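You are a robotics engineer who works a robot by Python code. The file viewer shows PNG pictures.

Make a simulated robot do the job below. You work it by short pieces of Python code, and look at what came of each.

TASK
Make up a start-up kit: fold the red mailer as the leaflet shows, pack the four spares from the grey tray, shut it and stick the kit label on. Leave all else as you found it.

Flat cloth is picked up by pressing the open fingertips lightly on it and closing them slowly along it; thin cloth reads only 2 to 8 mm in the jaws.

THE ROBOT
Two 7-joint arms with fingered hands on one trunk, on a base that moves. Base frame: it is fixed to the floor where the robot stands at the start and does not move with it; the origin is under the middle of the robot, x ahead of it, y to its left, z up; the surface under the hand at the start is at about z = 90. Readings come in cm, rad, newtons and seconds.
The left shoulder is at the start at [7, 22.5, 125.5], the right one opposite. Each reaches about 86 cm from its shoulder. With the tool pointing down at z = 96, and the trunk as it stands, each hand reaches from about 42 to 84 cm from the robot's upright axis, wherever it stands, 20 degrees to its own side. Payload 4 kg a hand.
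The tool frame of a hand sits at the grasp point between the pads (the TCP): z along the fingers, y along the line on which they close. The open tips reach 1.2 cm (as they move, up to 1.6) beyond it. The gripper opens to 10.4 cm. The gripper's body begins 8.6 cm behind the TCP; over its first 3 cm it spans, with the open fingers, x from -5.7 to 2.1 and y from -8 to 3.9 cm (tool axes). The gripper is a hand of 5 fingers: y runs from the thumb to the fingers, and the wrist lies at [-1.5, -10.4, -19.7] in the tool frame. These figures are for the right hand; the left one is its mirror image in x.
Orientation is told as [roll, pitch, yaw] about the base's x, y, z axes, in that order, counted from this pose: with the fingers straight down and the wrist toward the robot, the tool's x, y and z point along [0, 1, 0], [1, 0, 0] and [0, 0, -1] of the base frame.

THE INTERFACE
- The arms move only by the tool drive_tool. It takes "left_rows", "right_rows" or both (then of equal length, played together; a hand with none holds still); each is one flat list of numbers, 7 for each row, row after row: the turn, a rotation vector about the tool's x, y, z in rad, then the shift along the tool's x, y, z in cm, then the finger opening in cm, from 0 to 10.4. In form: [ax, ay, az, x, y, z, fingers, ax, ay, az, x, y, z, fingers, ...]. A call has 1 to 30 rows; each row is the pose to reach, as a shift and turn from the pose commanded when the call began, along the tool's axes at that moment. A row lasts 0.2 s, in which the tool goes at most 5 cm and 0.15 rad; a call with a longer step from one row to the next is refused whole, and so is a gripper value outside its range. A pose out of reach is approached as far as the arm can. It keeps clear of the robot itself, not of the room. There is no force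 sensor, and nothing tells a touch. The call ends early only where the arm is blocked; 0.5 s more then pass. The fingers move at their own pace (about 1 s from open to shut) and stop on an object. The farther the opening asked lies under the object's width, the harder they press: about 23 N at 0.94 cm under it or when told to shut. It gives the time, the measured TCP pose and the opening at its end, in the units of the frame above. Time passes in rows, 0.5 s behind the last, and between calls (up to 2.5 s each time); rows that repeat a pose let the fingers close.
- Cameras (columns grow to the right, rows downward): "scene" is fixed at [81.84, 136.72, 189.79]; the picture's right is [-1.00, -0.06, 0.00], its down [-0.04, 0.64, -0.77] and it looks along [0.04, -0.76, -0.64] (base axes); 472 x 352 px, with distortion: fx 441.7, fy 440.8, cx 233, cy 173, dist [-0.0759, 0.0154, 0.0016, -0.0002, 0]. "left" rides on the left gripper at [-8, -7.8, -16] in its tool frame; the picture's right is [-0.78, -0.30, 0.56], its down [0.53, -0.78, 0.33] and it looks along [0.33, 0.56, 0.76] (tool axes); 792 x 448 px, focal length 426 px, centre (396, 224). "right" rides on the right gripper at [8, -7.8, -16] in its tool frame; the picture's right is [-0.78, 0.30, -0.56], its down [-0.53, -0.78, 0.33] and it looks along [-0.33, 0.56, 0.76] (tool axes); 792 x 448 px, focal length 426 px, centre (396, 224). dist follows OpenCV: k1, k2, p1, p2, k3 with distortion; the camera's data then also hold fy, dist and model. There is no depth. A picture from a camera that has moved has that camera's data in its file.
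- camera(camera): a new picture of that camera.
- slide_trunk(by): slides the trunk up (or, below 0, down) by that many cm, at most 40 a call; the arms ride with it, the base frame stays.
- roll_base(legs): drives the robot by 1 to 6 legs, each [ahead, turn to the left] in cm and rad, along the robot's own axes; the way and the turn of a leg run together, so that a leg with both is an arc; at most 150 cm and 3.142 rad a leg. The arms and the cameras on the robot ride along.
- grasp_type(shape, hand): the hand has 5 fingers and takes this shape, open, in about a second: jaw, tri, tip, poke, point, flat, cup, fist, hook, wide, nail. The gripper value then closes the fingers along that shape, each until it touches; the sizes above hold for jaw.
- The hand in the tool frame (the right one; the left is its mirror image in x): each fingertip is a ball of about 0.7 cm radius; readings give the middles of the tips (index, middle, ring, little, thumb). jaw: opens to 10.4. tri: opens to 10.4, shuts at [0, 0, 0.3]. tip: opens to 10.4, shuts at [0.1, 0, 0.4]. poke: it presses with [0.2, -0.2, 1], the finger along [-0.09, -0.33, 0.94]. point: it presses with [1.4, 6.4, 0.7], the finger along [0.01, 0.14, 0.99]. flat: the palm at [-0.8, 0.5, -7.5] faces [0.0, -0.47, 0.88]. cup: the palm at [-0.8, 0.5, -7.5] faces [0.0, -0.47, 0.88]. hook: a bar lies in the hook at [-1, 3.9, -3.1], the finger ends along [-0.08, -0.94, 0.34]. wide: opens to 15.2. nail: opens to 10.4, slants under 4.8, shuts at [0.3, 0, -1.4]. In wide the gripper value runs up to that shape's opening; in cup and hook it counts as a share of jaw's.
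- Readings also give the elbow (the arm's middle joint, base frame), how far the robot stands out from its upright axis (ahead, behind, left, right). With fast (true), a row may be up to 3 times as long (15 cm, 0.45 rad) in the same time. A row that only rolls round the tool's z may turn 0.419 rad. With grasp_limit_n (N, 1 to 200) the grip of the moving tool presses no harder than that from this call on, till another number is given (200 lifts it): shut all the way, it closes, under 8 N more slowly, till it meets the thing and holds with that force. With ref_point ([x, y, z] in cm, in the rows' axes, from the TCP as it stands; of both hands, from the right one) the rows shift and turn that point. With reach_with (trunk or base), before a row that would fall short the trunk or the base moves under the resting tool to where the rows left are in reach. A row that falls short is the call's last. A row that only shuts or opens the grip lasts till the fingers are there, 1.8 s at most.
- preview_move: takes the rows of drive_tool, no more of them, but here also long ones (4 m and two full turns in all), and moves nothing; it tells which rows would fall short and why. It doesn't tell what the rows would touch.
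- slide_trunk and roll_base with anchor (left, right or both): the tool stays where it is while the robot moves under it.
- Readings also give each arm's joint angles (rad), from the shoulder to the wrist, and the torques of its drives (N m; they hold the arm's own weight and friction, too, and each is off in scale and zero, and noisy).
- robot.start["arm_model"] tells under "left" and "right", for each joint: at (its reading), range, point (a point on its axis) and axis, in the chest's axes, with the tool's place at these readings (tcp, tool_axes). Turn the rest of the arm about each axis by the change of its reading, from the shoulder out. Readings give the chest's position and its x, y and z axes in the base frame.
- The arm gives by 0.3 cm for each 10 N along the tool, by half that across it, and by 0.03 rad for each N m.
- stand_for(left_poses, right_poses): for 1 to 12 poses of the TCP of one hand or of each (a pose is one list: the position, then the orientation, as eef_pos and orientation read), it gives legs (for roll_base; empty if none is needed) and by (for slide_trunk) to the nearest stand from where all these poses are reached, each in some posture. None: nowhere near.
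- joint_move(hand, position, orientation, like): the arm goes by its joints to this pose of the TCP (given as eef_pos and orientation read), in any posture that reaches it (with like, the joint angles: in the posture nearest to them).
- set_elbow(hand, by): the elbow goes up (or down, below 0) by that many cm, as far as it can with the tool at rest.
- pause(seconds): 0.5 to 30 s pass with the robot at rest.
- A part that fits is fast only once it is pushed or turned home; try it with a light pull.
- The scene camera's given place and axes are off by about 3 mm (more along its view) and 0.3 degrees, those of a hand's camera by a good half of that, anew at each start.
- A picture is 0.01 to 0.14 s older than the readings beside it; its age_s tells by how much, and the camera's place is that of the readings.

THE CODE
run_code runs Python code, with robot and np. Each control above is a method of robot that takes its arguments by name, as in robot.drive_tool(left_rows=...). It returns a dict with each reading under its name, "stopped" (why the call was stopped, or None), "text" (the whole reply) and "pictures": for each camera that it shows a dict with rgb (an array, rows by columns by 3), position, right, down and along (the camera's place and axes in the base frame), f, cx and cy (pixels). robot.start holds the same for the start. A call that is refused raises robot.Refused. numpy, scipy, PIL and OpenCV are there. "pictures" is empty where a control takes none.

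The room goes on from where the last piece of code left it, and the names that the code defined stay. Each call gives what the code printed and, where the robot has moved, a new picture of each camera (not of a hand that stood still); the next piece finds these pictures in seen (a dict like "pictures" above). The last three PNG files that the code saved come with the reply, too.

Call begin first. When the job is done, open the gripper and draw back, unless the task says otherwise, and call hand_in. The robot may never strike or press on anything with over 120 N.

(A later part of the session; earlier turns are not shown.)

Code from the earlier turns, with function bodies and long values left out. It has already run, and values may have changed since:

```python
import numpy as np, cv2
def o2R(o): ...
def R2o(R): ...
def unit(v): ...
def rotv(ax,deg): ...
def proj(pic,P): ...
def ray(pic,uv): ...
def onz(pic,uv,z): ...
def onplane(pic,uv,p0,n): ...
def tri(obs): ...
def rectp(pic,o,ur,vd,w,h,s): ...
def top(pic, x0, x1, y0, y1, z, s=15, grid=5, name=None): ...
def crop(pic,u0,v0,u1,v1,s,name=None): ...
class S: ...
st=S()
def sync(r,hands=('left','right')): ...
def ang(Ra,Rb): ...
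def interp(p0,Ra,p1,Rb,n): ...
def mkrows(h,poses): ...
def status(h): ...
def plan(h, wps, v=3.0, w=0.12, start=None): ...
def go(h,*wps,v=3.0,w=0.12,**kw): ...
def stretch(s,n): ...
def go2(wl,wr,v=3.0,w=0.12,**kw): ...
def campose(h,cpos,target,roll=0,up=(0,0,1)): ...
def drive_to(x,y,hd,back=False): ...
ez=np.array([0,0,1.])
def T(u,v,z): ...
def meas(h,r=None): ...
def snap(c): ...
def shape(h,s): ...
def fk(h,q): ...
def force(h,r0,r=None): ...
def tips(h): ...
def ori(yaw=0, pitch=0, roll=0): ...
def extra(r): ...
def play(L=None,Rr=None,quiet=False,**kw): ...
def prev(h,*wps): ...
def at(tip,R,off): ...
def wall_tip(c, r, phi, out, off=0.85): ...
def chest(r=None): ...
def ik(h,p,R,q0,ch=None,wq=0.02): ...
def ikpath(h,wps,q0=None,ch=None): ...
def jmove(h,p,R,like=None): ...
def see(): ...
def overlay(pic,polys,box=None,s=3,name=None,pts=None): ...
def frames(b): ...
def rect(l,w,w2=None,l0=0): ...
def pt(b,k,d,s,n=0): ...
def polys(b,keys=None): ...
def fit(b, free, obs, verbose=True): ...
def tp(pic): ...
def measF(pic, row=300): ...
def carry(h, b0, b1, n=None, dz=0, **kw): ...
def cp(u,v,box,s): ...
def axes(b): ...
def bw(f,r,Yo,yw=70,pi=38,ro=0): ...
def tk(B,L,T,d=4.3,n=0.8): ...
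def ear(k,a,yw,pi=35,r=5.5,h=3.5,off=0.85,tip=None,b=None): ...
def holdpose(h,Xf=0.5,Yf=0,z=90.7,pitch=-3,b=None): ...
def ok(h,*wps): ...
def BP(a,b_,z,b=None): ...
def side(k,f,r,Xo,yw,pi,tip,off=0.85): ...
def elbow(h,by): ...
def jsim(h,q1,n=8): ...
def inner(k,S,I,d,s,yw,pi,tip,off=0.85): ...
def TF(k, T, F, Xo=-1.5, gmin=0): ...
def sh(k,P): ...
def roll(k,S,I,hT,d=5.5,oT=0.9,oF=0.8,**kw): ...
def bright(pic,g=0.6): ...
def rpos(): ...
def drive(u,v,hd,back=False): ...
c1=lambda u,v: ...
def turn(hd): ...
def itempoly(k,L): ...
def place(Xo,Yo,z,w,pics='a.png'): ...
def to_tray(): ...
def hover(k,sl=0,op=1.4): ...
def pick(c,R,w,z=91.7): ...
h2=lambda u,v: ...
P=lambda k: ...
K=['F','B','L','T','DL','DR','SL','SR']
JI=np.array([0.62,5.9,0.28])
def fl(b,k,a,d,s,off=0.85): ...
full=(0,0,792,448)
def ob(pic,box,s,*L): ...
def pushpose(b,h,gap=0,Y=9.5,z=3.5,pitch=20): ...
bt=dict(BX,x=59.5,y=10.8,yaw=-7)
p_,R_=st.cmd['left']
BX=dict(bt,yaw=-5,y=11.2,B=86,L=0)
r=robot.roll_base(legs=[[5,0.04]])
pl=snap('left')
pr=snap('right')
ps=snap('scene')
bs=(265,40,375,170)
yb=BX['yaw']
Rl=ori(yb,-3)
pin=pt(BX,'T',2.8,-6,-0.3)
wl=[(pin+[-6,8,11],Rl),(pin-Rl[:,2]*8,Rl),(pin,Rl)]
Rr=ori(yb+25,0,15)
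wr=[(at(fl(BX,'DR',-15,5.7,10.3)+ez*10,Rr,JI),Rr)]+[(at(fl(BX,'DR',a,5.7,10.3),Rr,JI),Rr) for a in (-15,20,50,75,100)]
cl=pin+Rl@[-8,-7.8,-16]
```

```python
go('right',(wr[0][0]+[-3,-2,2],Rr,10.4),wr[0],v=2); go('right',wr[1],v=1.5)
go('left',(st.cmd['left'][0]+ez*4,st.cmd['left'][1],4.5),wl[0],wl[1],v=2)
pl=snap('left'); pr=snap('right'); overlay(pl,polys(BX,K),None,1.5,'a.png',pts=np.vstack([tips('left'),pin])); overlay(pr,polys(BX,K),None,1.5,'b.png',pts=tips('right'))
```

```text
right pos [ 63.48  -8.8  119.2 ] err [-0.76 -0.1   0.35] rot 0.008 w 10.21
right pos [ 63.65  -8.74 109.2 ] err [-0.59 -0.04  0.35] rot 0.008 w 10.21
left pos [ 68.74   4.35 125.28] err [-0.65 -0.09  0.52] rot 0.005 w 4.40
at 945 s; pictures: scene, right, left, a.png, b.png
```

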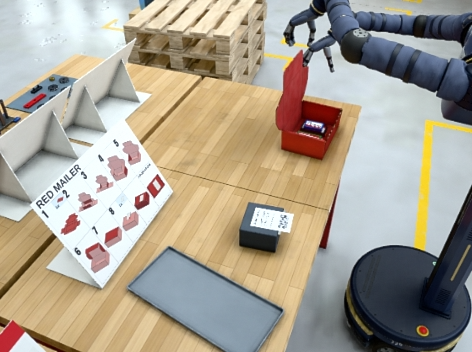

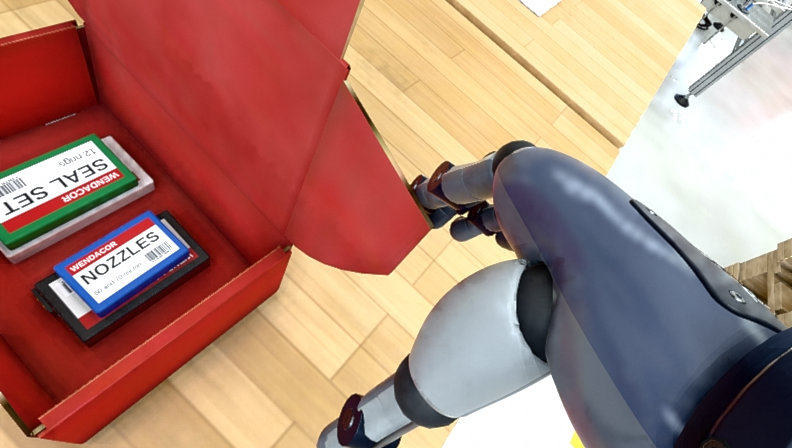

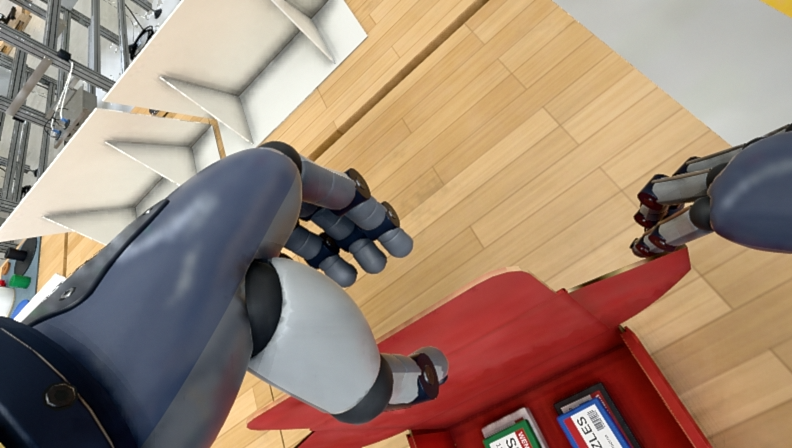

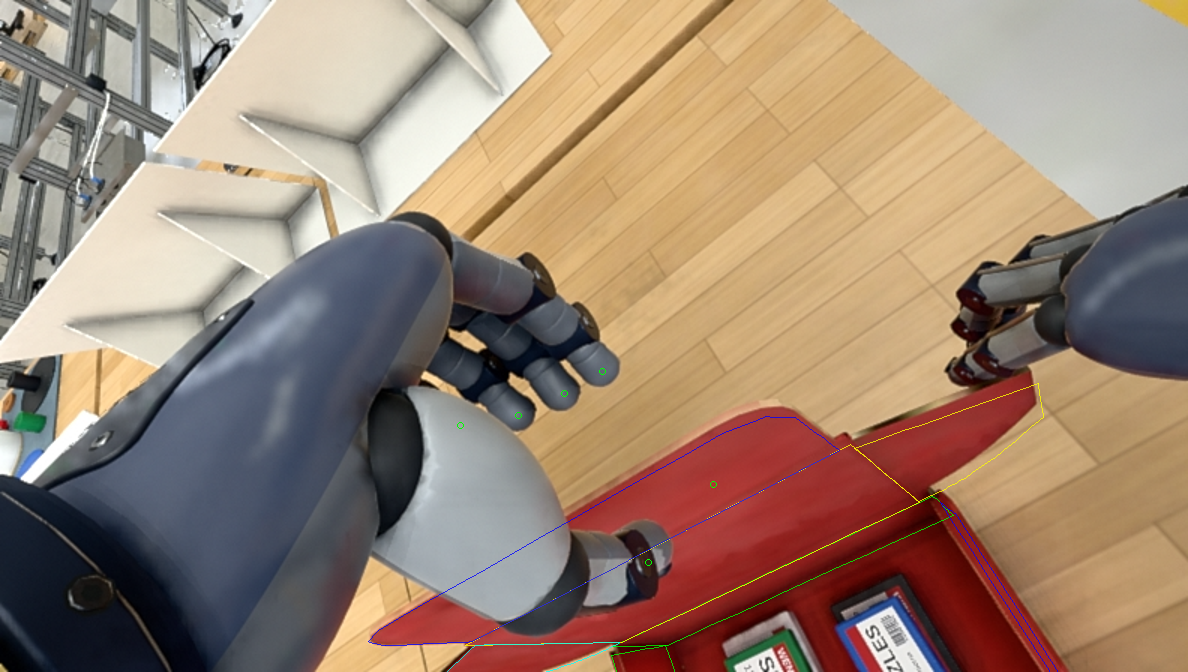

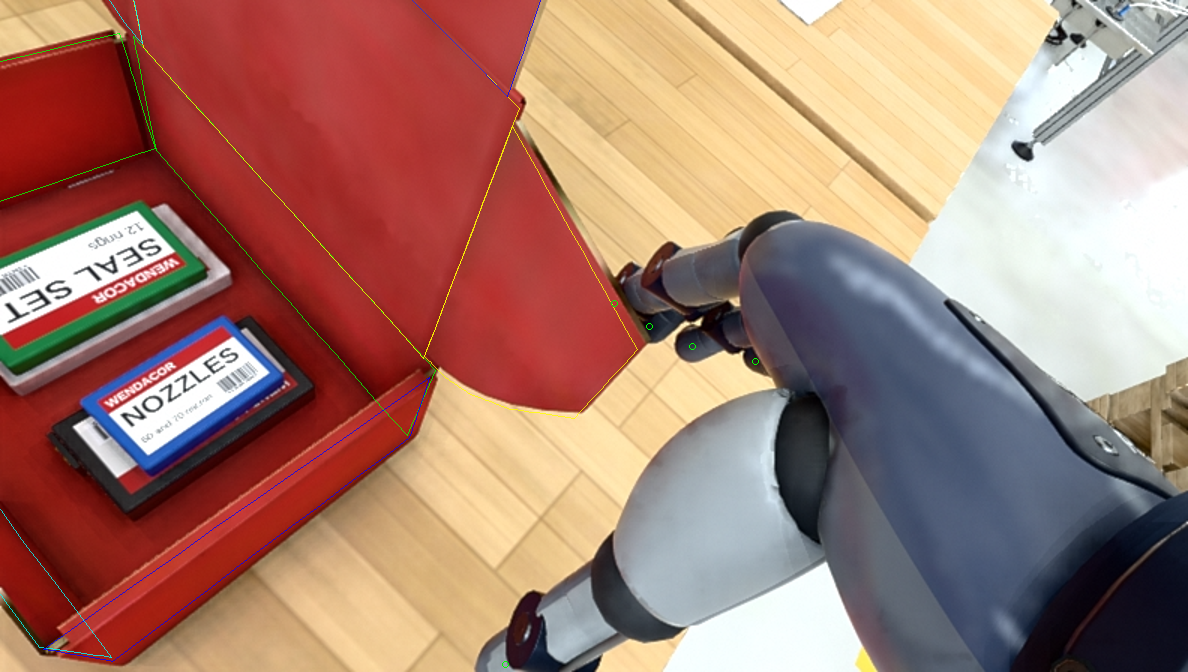

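```python
r=robot.pause(seconds=0.6); sync(r); pl=snap('left'); pr=snap('right')
obs=ob(pr,full,1.5,(648,344,'DR',7.3,12.1),(583,412,'DR',7.3,6.7),(526,100,'L',15.4,-11.15),(122,665,'base',-7.95,-12.15),(437,374,'SR',8.4,8.0),(428,357,'L',0,-11.15),(116,35,'SL',8.4,8.0))+\
    ob(pl,full,1.5,(1029,370,'DR',7.3,12.1),(849,435,'L',15.4,-11.15),(650,462,'T',(7.7,8),(7.7,-8)),(938,492,'SR',8.4,8.0))
BX=fit(BX,['x','y','yaw','B','L','T','DR'],obs)
overlay(pl,polys(BX,K),None,1.5,'a.png'); overlay(pr,polys(BX,K),None,1.5,'b.png',pts=tips('right'))
```

```text
{'x': 59.52, 'y': 11.09, 'yaw': -3.86, 'B': 86.48, 'L': -1.12, 'T': 0.64, 'DR': 1.74} res [ 0.3 -1.8  0.6 -0.3  1.7  3.4  2.8 -2.  -1.5  0.9 -0.3 -0.1  0.1  0.1
  0.8  1.8 -1.7  1.2  0.   0.5  4.1]
at 945 s; pictures: scene, a.png, b.png
```

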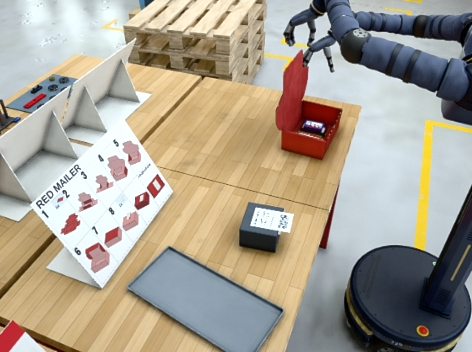

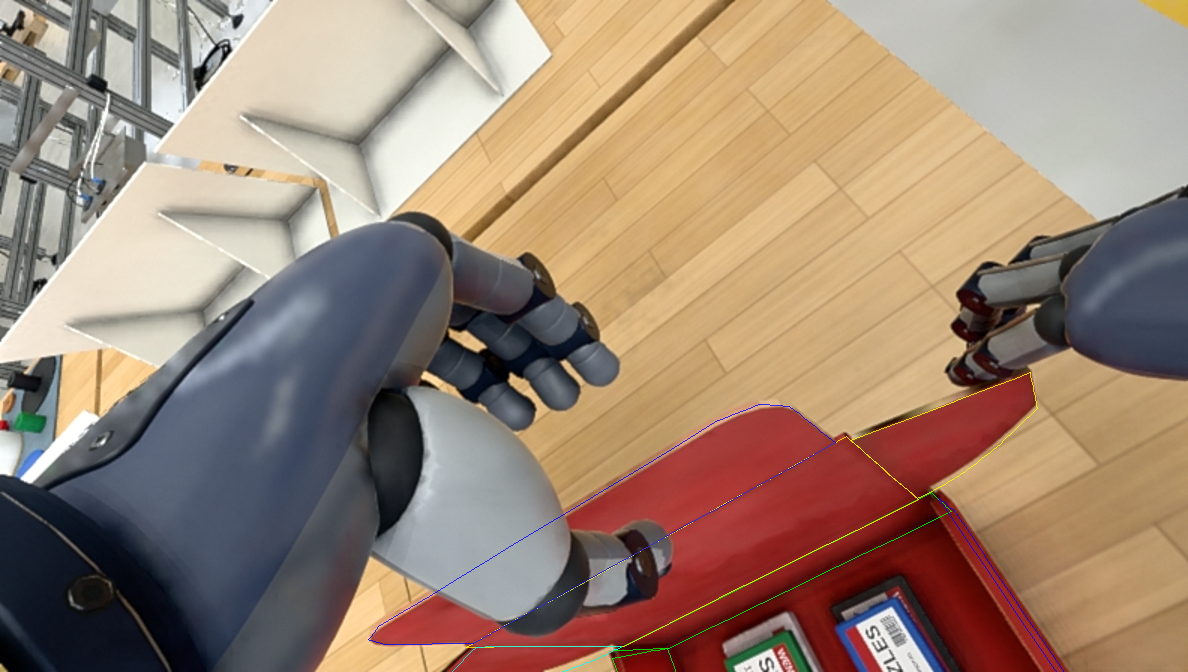

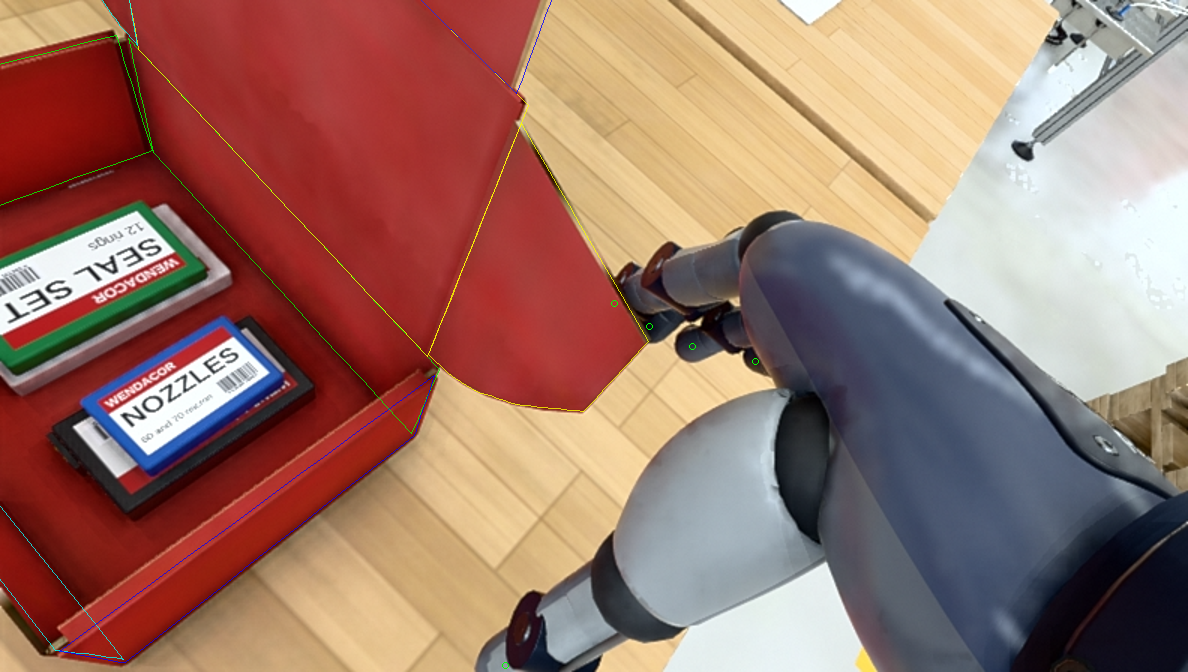

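```python
yb=BX['yaw']; Rl=ori(yb,-4); pin=pt(BX,'T',2.8,-6,0.3)
go('left',(pin-Rl[:,2]*7,Rl),(pin,Rl),v=1.2)
go('left',(None,None,1.5,3),(None,None,0.5,3),(None,None,0,3))
r0=st.last
go('right',*[(at(fl(BX,'DR',a,5.7,10.3),Rr,JI),Rr) for a in (-8,0,9,18,27,36,45)],v=0.6)
pl=snap('left'); pr=snap('right'); b=dict(BX,DR=45); overlay(pl,polys(b,K),None,1.5,'a.png',pts=tips('right')); overlay(pr,polys(b,K),None,1.5,'b.png',pts=tips('right')); print(np.round(force('right',r0),1),np.round(force('left',r0),1))
```

```text
left pos [ 68.59   4.39 116.8 ] err [-0.1  -0.07  0.  ] rot 0.004 w 4.40
left pos [ 68.61   4.42 116.83] err [-0.08 -0.04  0.03] rot 0.008 w 0.49
right pos [ 58.95  -7.68 109.27] err [-0.05  0.02 -0.02] rot 0.006 w 10.06
[ 2.3 -0.5  0.9] [-0.5  1.   0.4]
at 954 s; pictures: scene, right, left, a.png, b.png
```

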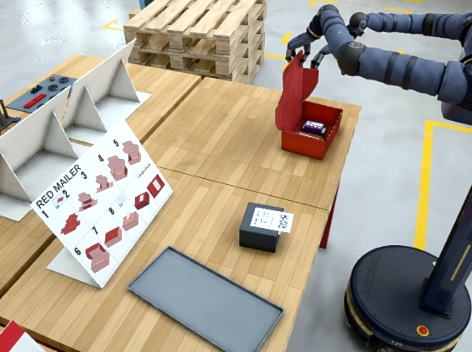

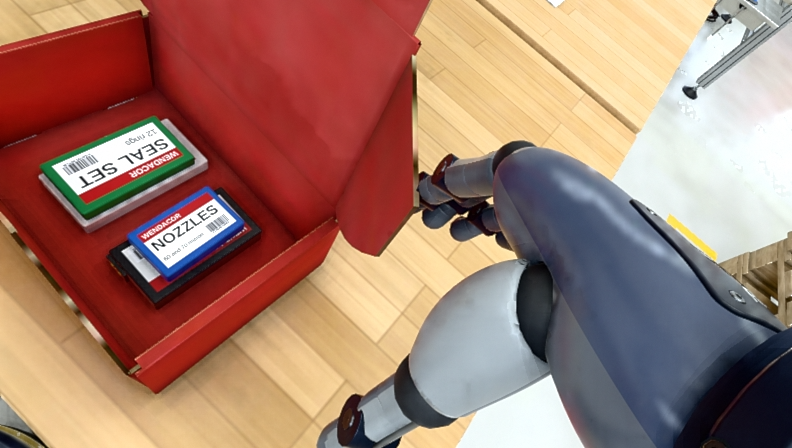

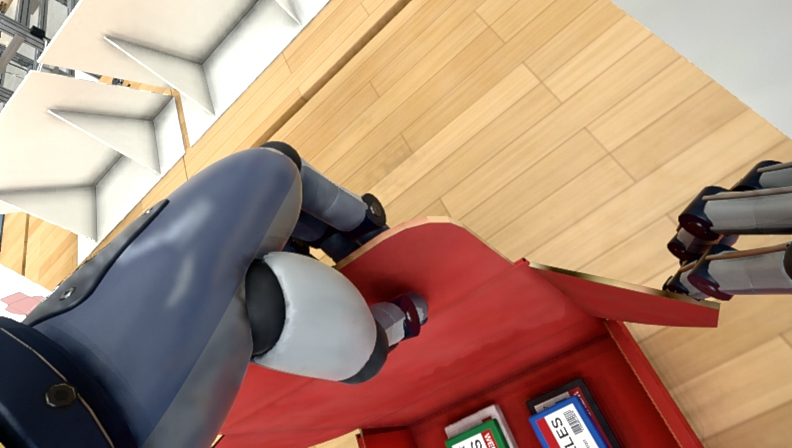

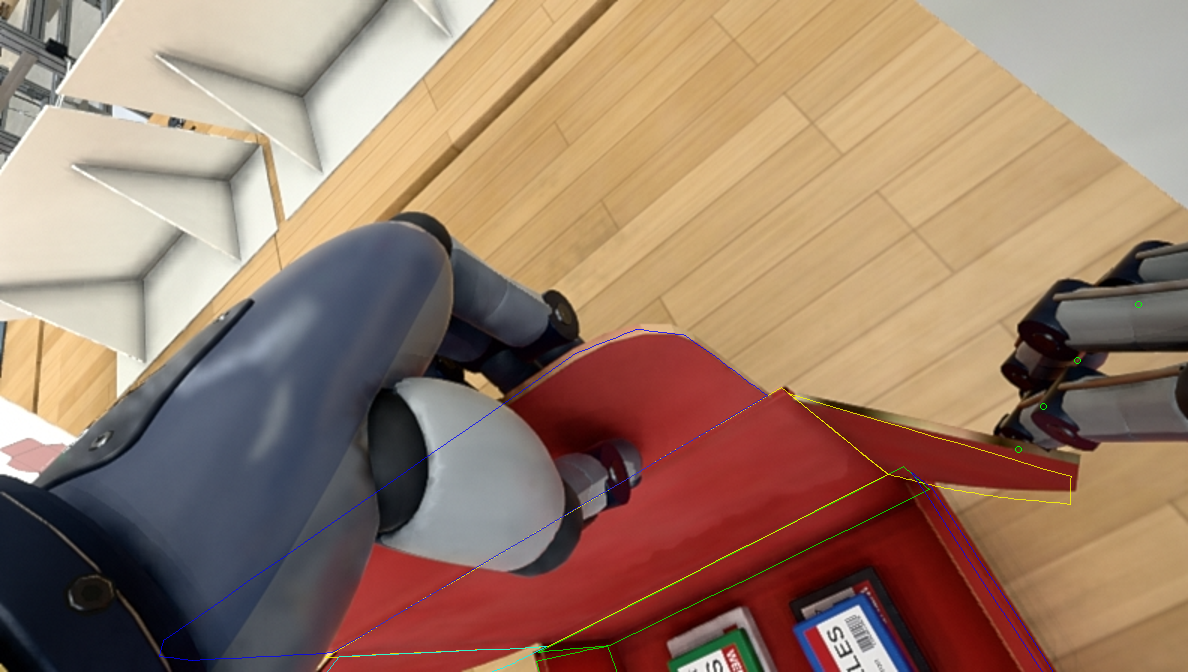

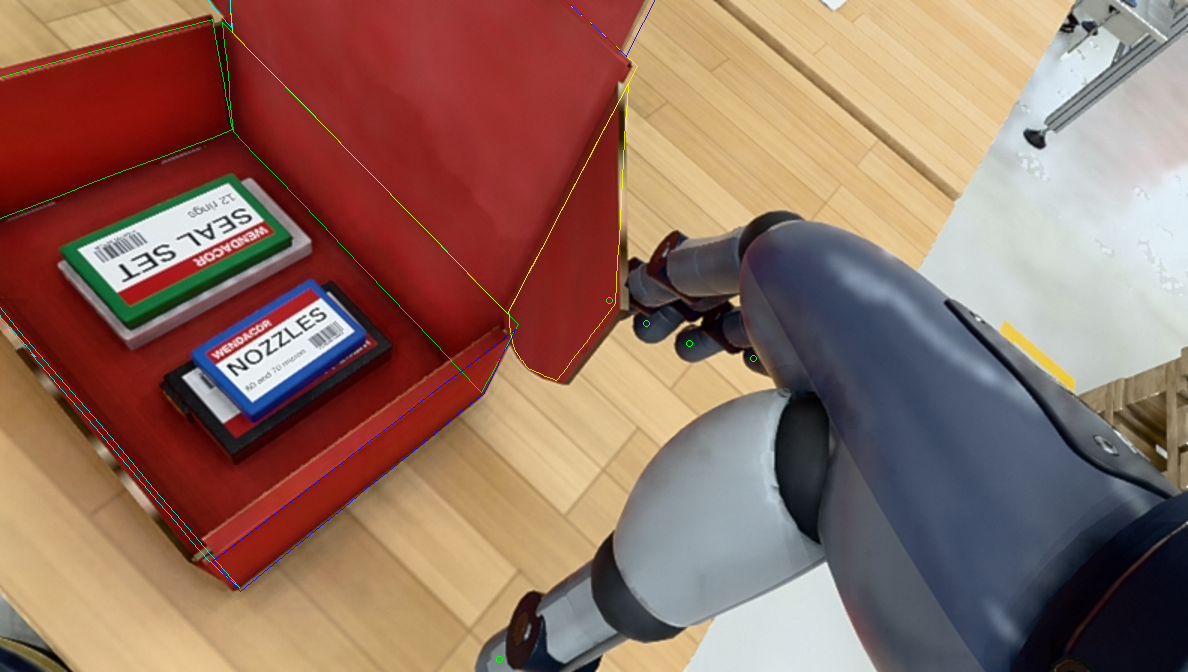

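```python
go('right',*[(at(fl(BX,'DR',a,5.7,10.3),Rr,JI),Rr) for a in (54,63,72,81,90,97,104)],v=0.6)
pl=snap('left'); pr=snap('right'); b=dict(BX,DR=100); overlay(pl,polys(b,K),None,1.5,'a.png',pts=tips('right')); overlay(pr,polys(b,K),None,1.5,'b.png',pts=tips('right')); print(np.round(force('right',r0),1),np.round(force('left',r0),1))
```

```text
right pos [ 57.13  -2.47 109.5 ] err [ 0.08 -0.1   0.03] rot 0.005 w 10.36
[ 2.  -2.1  1.4] [0.9 2.6 0.2]
at 958 s; pictures: scene, right, a.png, b.png
```

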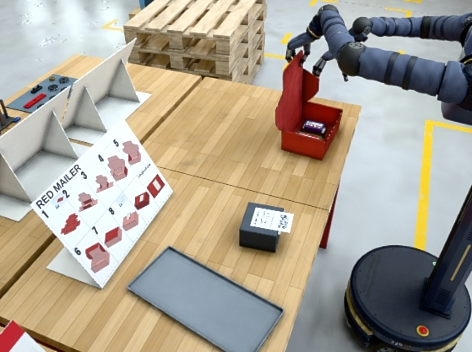

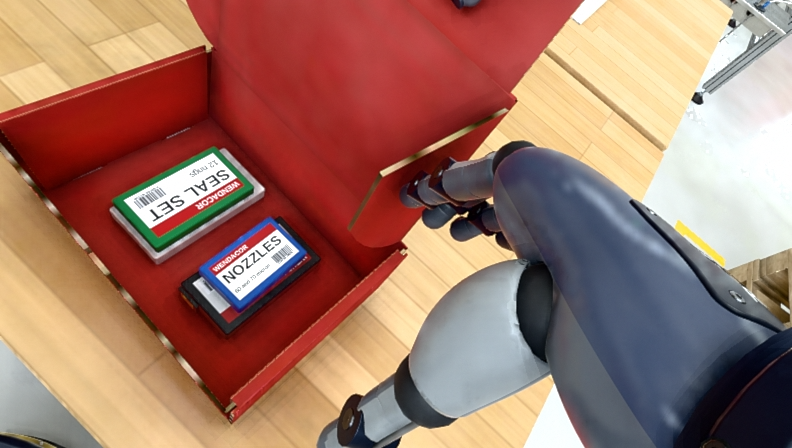

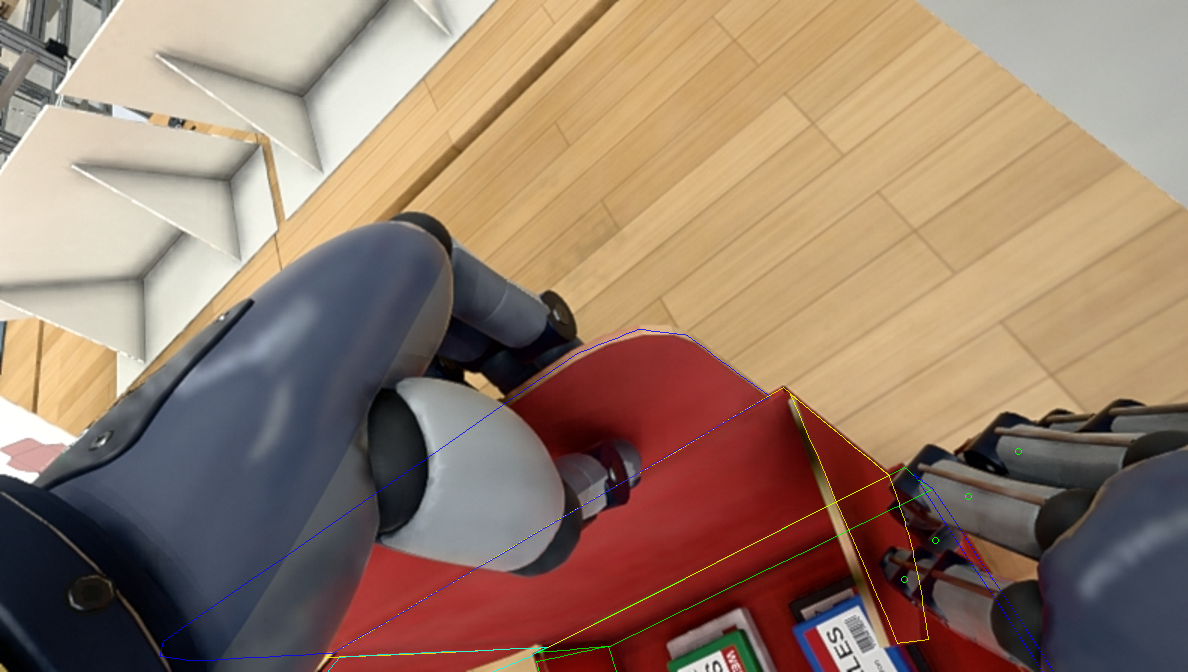

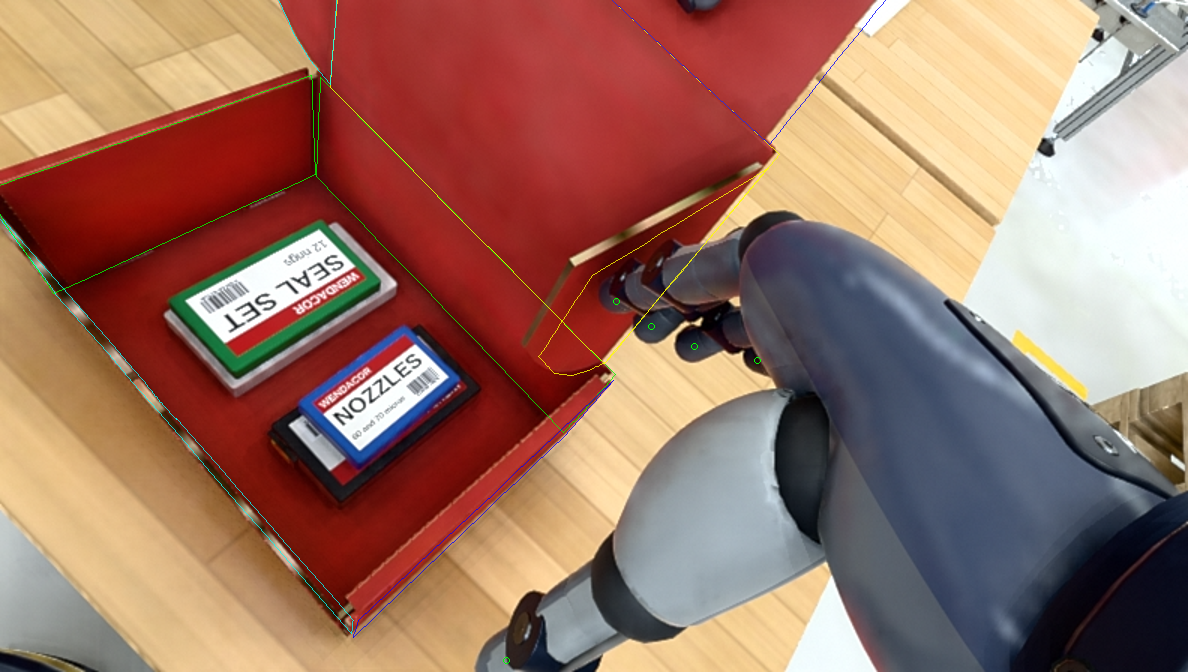

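```python
go('right',*[(at(fl(BX,'DR',a,5.7,10.3),Rr,JI),Rr) for a in (95,85,75,65,55)],v=1.0)
p_,R_=st.cmd['right']; go('right',(p_+[-1,-4,2],R_),v=1.0)
pl=snap('left'); pr=snap('right'); b=dict(BX,DR=80); overlay(pl,polys(b,K),None,1.5,'a.png',pts=tips('right')); overlay(pr,polys(b,K),None,1.5,'b.png',pts=tips('right'))
```

```text
right pos [ 58.18  -7.03 109.38] err [-0.11 -0.04  0.03] rot 0.004 w 10.14
right pos [ 57.23 -11.04 111.42] err [-0.06 -0.06  0.07] rot 0.004 w 10.14
at 962 s; pictures: scene, right, a.png, b.png
```

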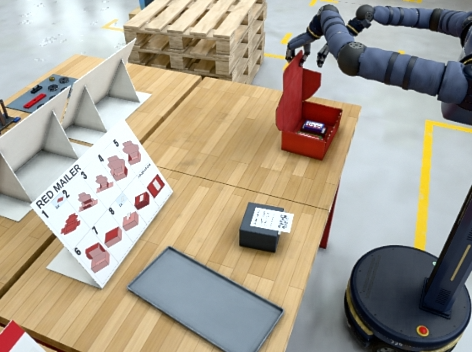

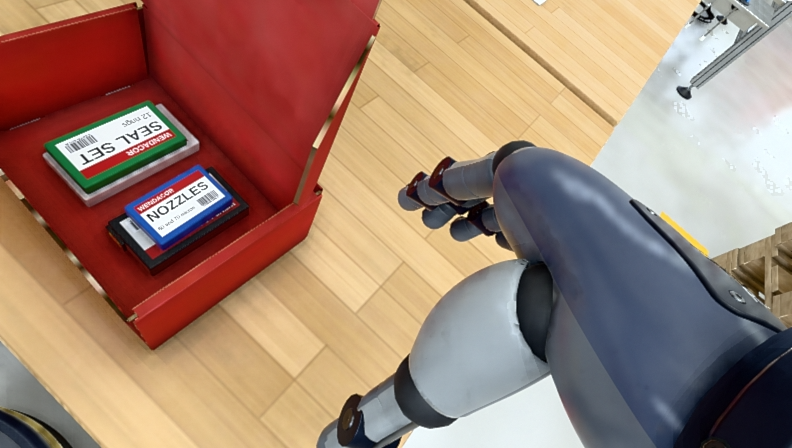

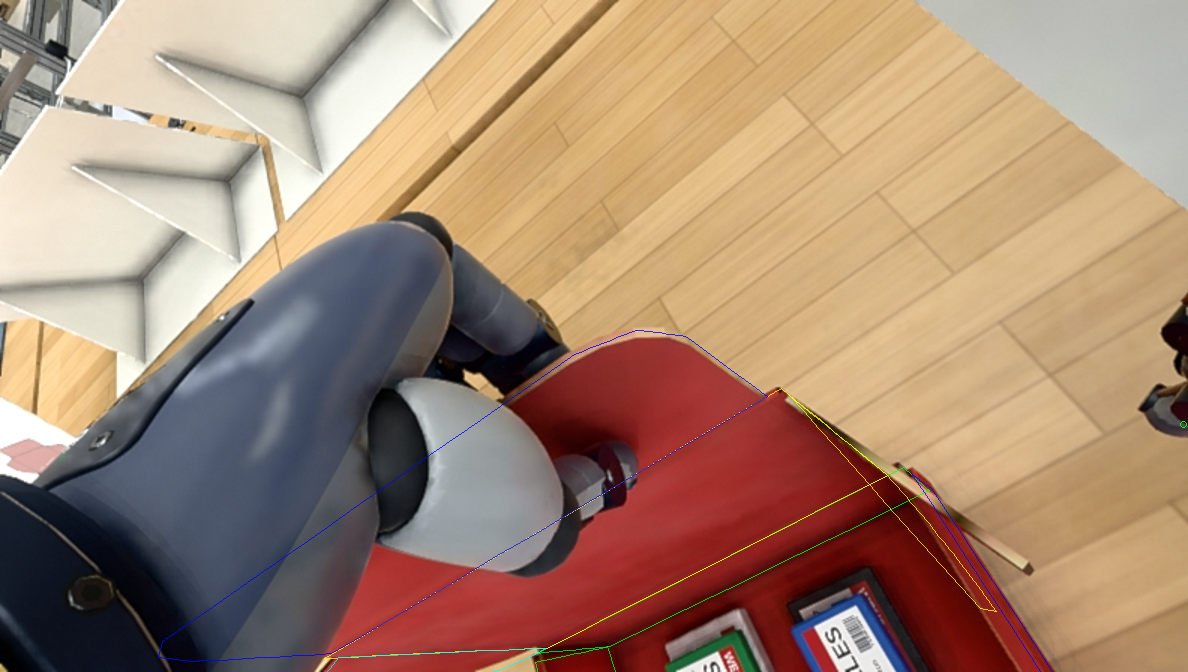

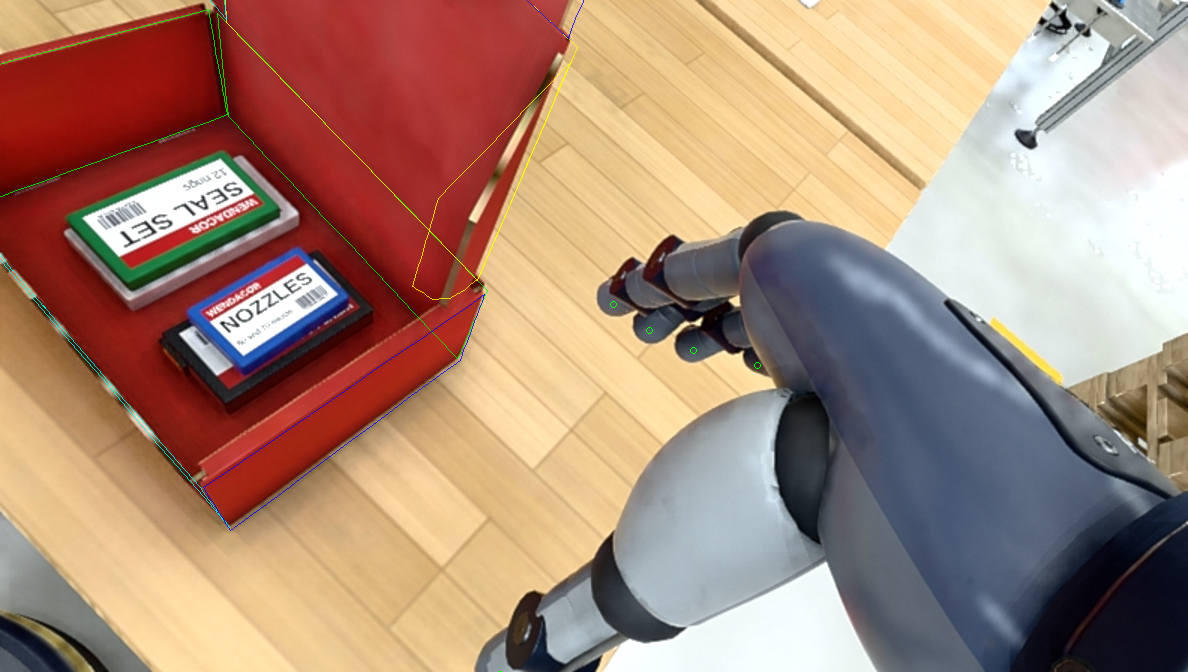

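```python
BX['DR']=67
go('left',(None,None,4.5,5)); go('left',(pin-Rl[:,2]*8,Rl),v=1.5)
JIl=JI*[-1,1,1]; Rl2=ori(yb-25,0,-15)
wl=[(at(fl(BX,'DL',-15,5.7,10.3)+ez*14,Rl2,JIl),Rl2)]+[(at(fl(BX,'DL',a,5.7,10.3),Rl2,JIl),Rl2) for a in (-15,20,50,75,100)]
print(prev('left',*wl)); ikpath('left',wl)
Rr2=ori(yb,-4); pin=pt(BX,'T',2.8,6,0.3)
wr=[(BP(2,-18,126),ori(yb+10,0)),(pin-Rr2[:,2]*8,Rr2),(pin,Rr2)]
print(prev('right',*wr)); ikpath('right',wr)
```

```text
left pos [ 68.58   4.38 116.66] err [-0.11 -0.08 -0.14] rot 0.004 w 4.17
left pos [ 69.2    4.42 124.64] err [-0.05 -0.01 -0.14] rot 0.004 w 4.17
every row is in reach
[ 1.45  0.86 -1.24  1.6   1.51 -1.12  0.4 ] 0.0 0.0 elbow [ 39.  61. 134.]
[ 1.2   0.85 -1.3   1.57  1.37 -0.87  0.35] 0.0 0.0 elbow [ 38.  61. 128.]
[ 1.16  0.94 -1.28  1.73  1.32 -0.87  0.44] 0.0 0.0 elbow [ 36.  64. 129.]
[ 1.14  0.96 -1.27  1.84  1.24 -0.89  0.55] 0.0 0.0 elbow [ 35.  64. 128.]
[ 1.13  0.94 -1.27  1.91  1.16 -0.92  0.65] 0.0 0.0 elbow [ 36.  64. 128.]
[ 1.12  0.89 -1.27  1.93  1.1  -0.95  0.72] 0.0 0.0 elbow [ 37.  62. 127.]
right hand would fall short: row 2, 3 (row 2: the arm would meet the other arm; short by 15.4 cm and 0.105 rad; the last pose is in reach with the trunk moved by 5.0 cm; with reach_with the robot looks for a place from which the rows are in reach)
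[ 1.52  0.88 -1.21  1.86  1.19 -1.41  0.74] 0.0 0.0 elbow [ 30. -31. 136.]
[ 1.71  0.1  -1.5   1.17  1.17 -1.41  1.06] 0.0 0.0 elbow [ 42.  -9. 141.]
[ 1.6   0.12 -1.59  1.24  1.08 -1.31  1.16] 0.0 0.0 elbow [ 42. -10. 137.]
at 971 s; pictures: scene, left
```

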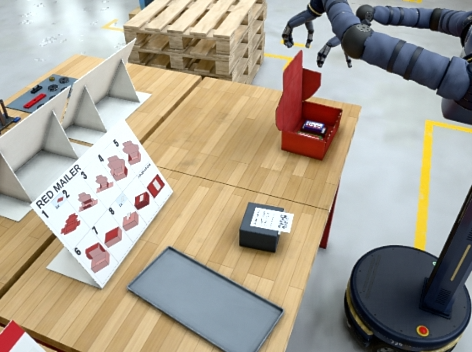

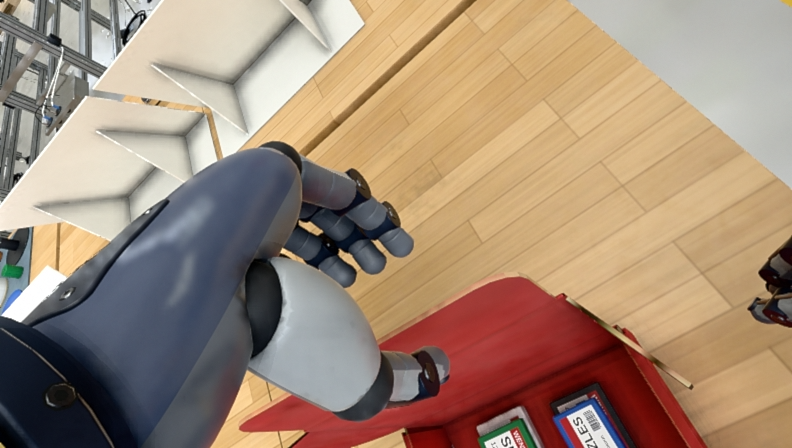

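```python
go('left',(BP(8,14,126),ori(yb-12,0,-5),10.4),wl[0],v=2); go('left',(wl[1][0]+[0.5,0,0],Rl2),v=1.5)
ok('right',*wr)
go('right',(wr[0][0],wr[0][1],4.5),(BP(7,-4,126),ori(yb,-2)),wr[1],v=2)
pl=snap('left'); pr=snap('right'); overlay(pl,polys(BX,K),None,1.5,'a.png',pts=tips('left')); overlay(pr,polys(BX,K),None,1.5,'b.png',pts=np.vstack([tips('right'),pin]))
```

```text
left pos [ 67.39  30.15 122.65] err [ 0.06  0.01 -0.18] rot 0.002 w 9.66
left pos [ 67.82  30.23 108.72] err [-0.01  0.09 -0.11] rot 0.003 w 9.66
right pos [ 69.96  16.32 124.64] err [-0.09 -0.07 -0.14] rot 0.006 w 4.50
at 982 s; pictures: scene, right, left, a.png, b.png
```

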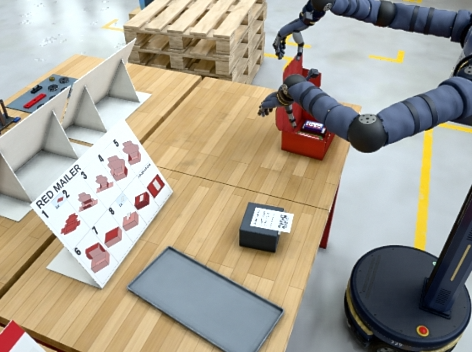

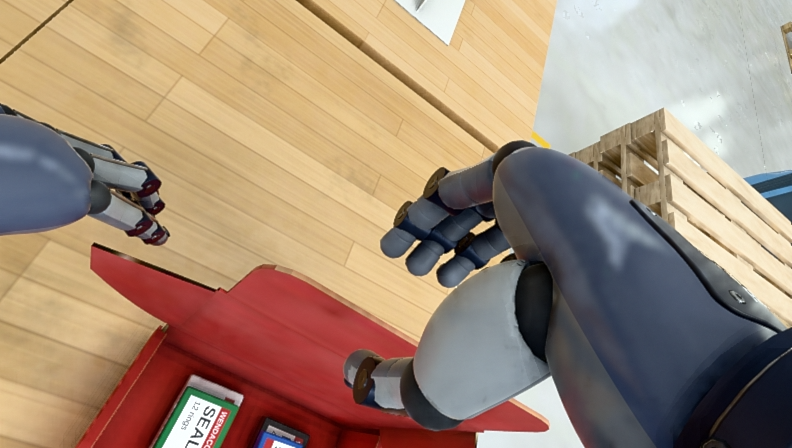

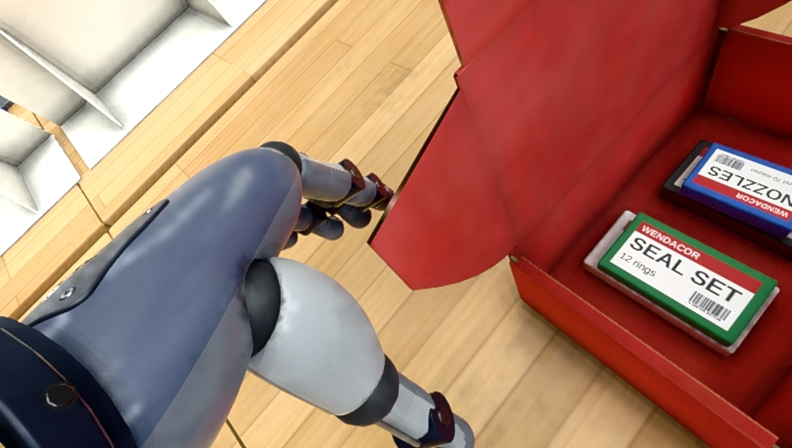

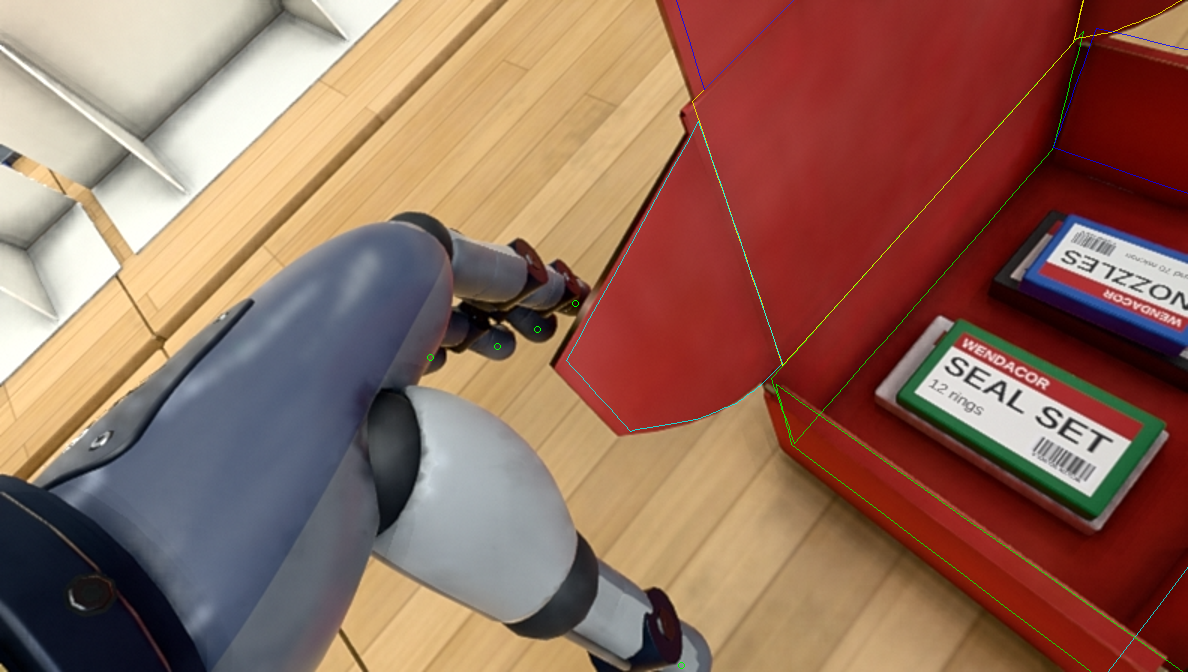

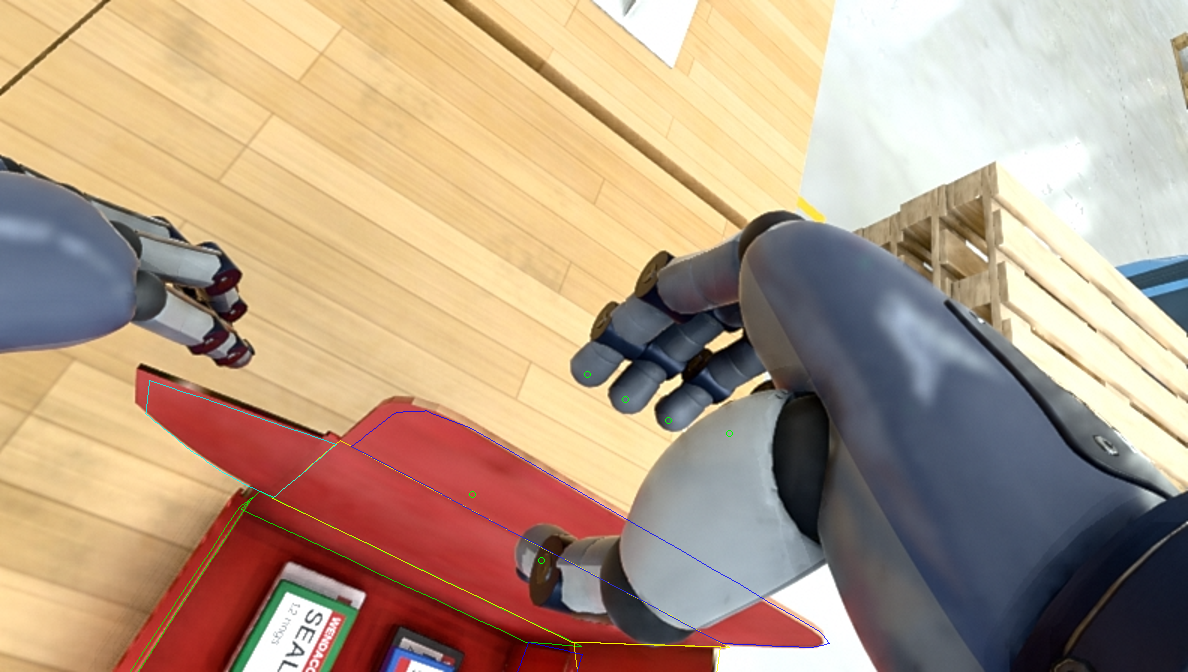

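```python
BX.update(y=11.4,yaw=-4.2); yb=BX['yaw']; Rr2=ori(yb,-4); pin=pt(BX,'T',2.8,6,0.3)
go('right',(pin-Rr2[:,2]*7,Rr2),(pin,Rr2),v=1.2)
go('right',(None,None,1.5,3),(None,None,0.5,3),(None,None,0,3),grasp_limit_n=200)
r0=st.last
go('left',*[(at(fl(BX,'DL',a,5.7,10.3),Rl2,JIl),Rl2) for a in (-8,0,9,18,27,36,45,54,63,72,81,90,97,104)],v=0.6)
pl=snap('left'); pr=snap('right'); b=dict(BX,DL=104); overlay(pl,polys(b,K),None,1.5,'a.png',pts=tips('left')); overlay(pr,polys(b,K),None,1.5,'b.png',pts=tips('left')); print(np.round(force('right',r0),1),np.round(force('left',r0),1))
```

```text
right pos [ 69.53  16.72 116.75] err [ 0.    0.04 -0.05] rot 0.003 w 4.50
right pos [ 69.44  16.54 116.81] err [-0.08 -0.14  0.01] rot 0.005 w 0.69
left pos [ 59.01  25.23 109.41] err [-0.    0.09 -0.06] rot 0.003 w 9.88
[ 0.9 -1.1 -1.3] [-0.3  1.3  2.2]
at 996 s; pictures: scene, right, left, a.png, b.png
```

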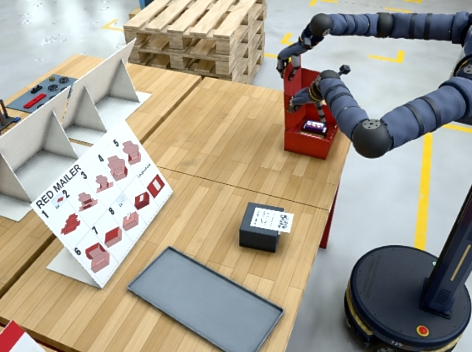

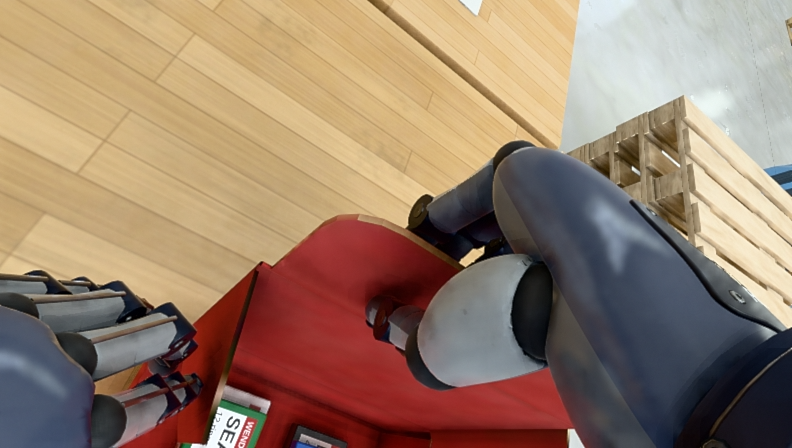

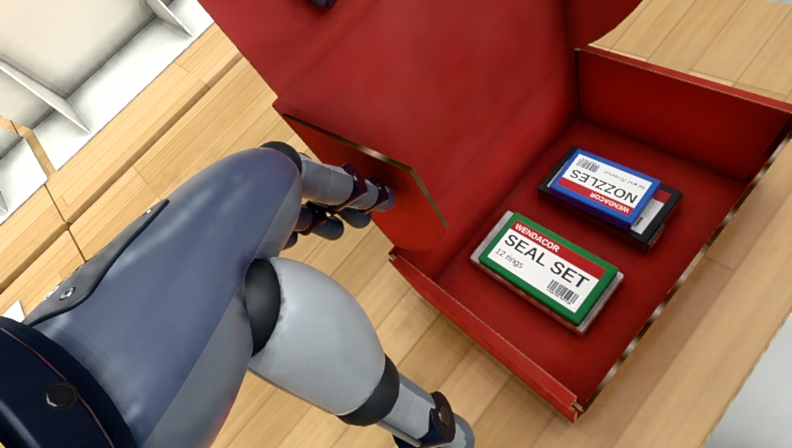

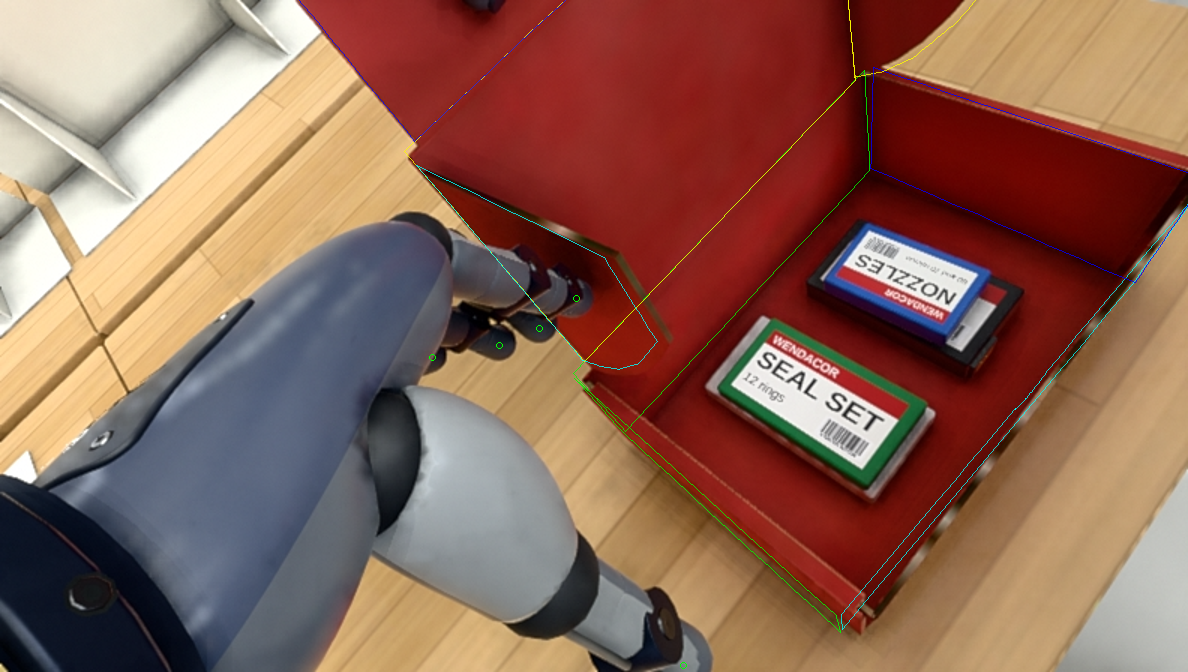

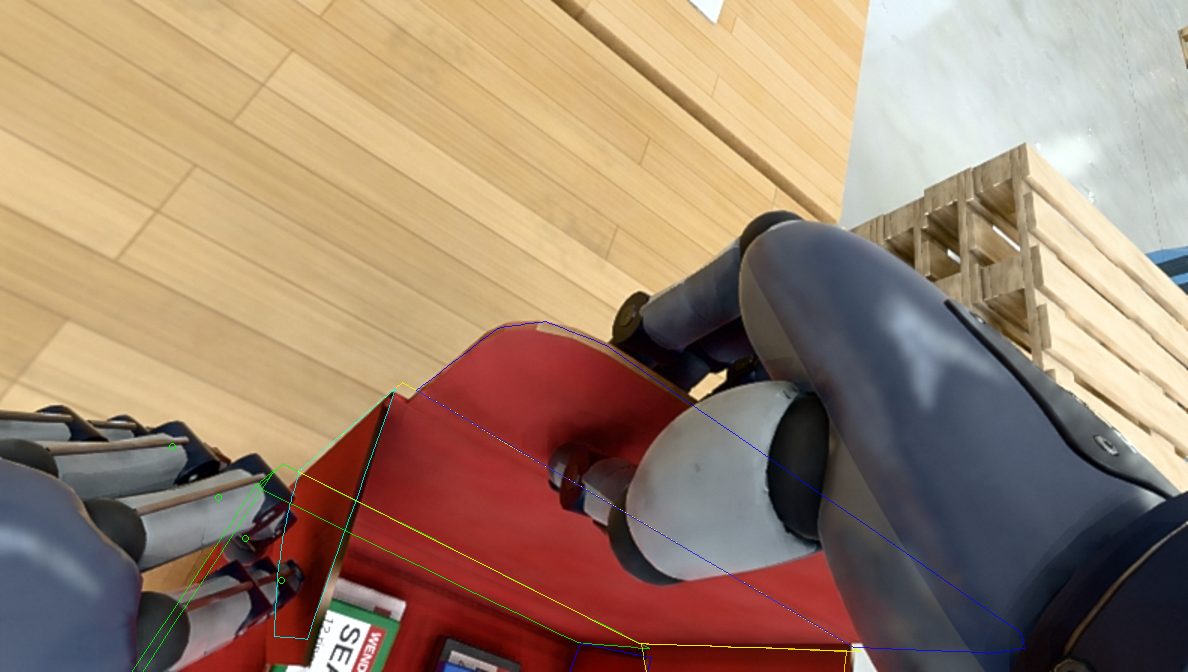

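```python
go('left',*[(at(fl(BX,'DL',a,5.7,10.3),Rl2,JIl),Rl2) for a in (95,85,75,65,55)],v=1.0)
p_,R_=st.cmd['left']; go('left',(p_+[-1,4,2],R_),v=1.0)
go('right',(None,None,4.5,5)); go('right',(pin-Rr2[:,2]*8,Rr2),v=1.5)
pl=snap('left'); pr=snap('right'); ps=snap('scene'); BX.update(DL=67,yaw=-2.5,y=11.15); overlay(pl,polys(BX,K),None,1.5,'a.png',pts=tips('left')); overlay(pr,polys(BX,K),None,1.5,'b.png'); overlay(ps,polys(BX,K),bs,7,'c.png')
```

```text
left pos [ 60.78  29.49 109.36] err [-0.11 -0.05  0.01] rot 0.003 w 9.63
left pos [ 59.78  33.41 111.29] err [-0.11 -0.13 -0.06] rot 0.003 w 9.63
right pos [ 69.41  16.67 116.8 ] err [-0.11 -0.02  0.  ] rot 0.004 w 4.42
right pos [ 70.01  16.78 124.91] err [-0.08  0.14  0.13] rot 0.004 w 4.44
at 1005 s; pictures: scene, right, left, a.png, b.png, c.png
```

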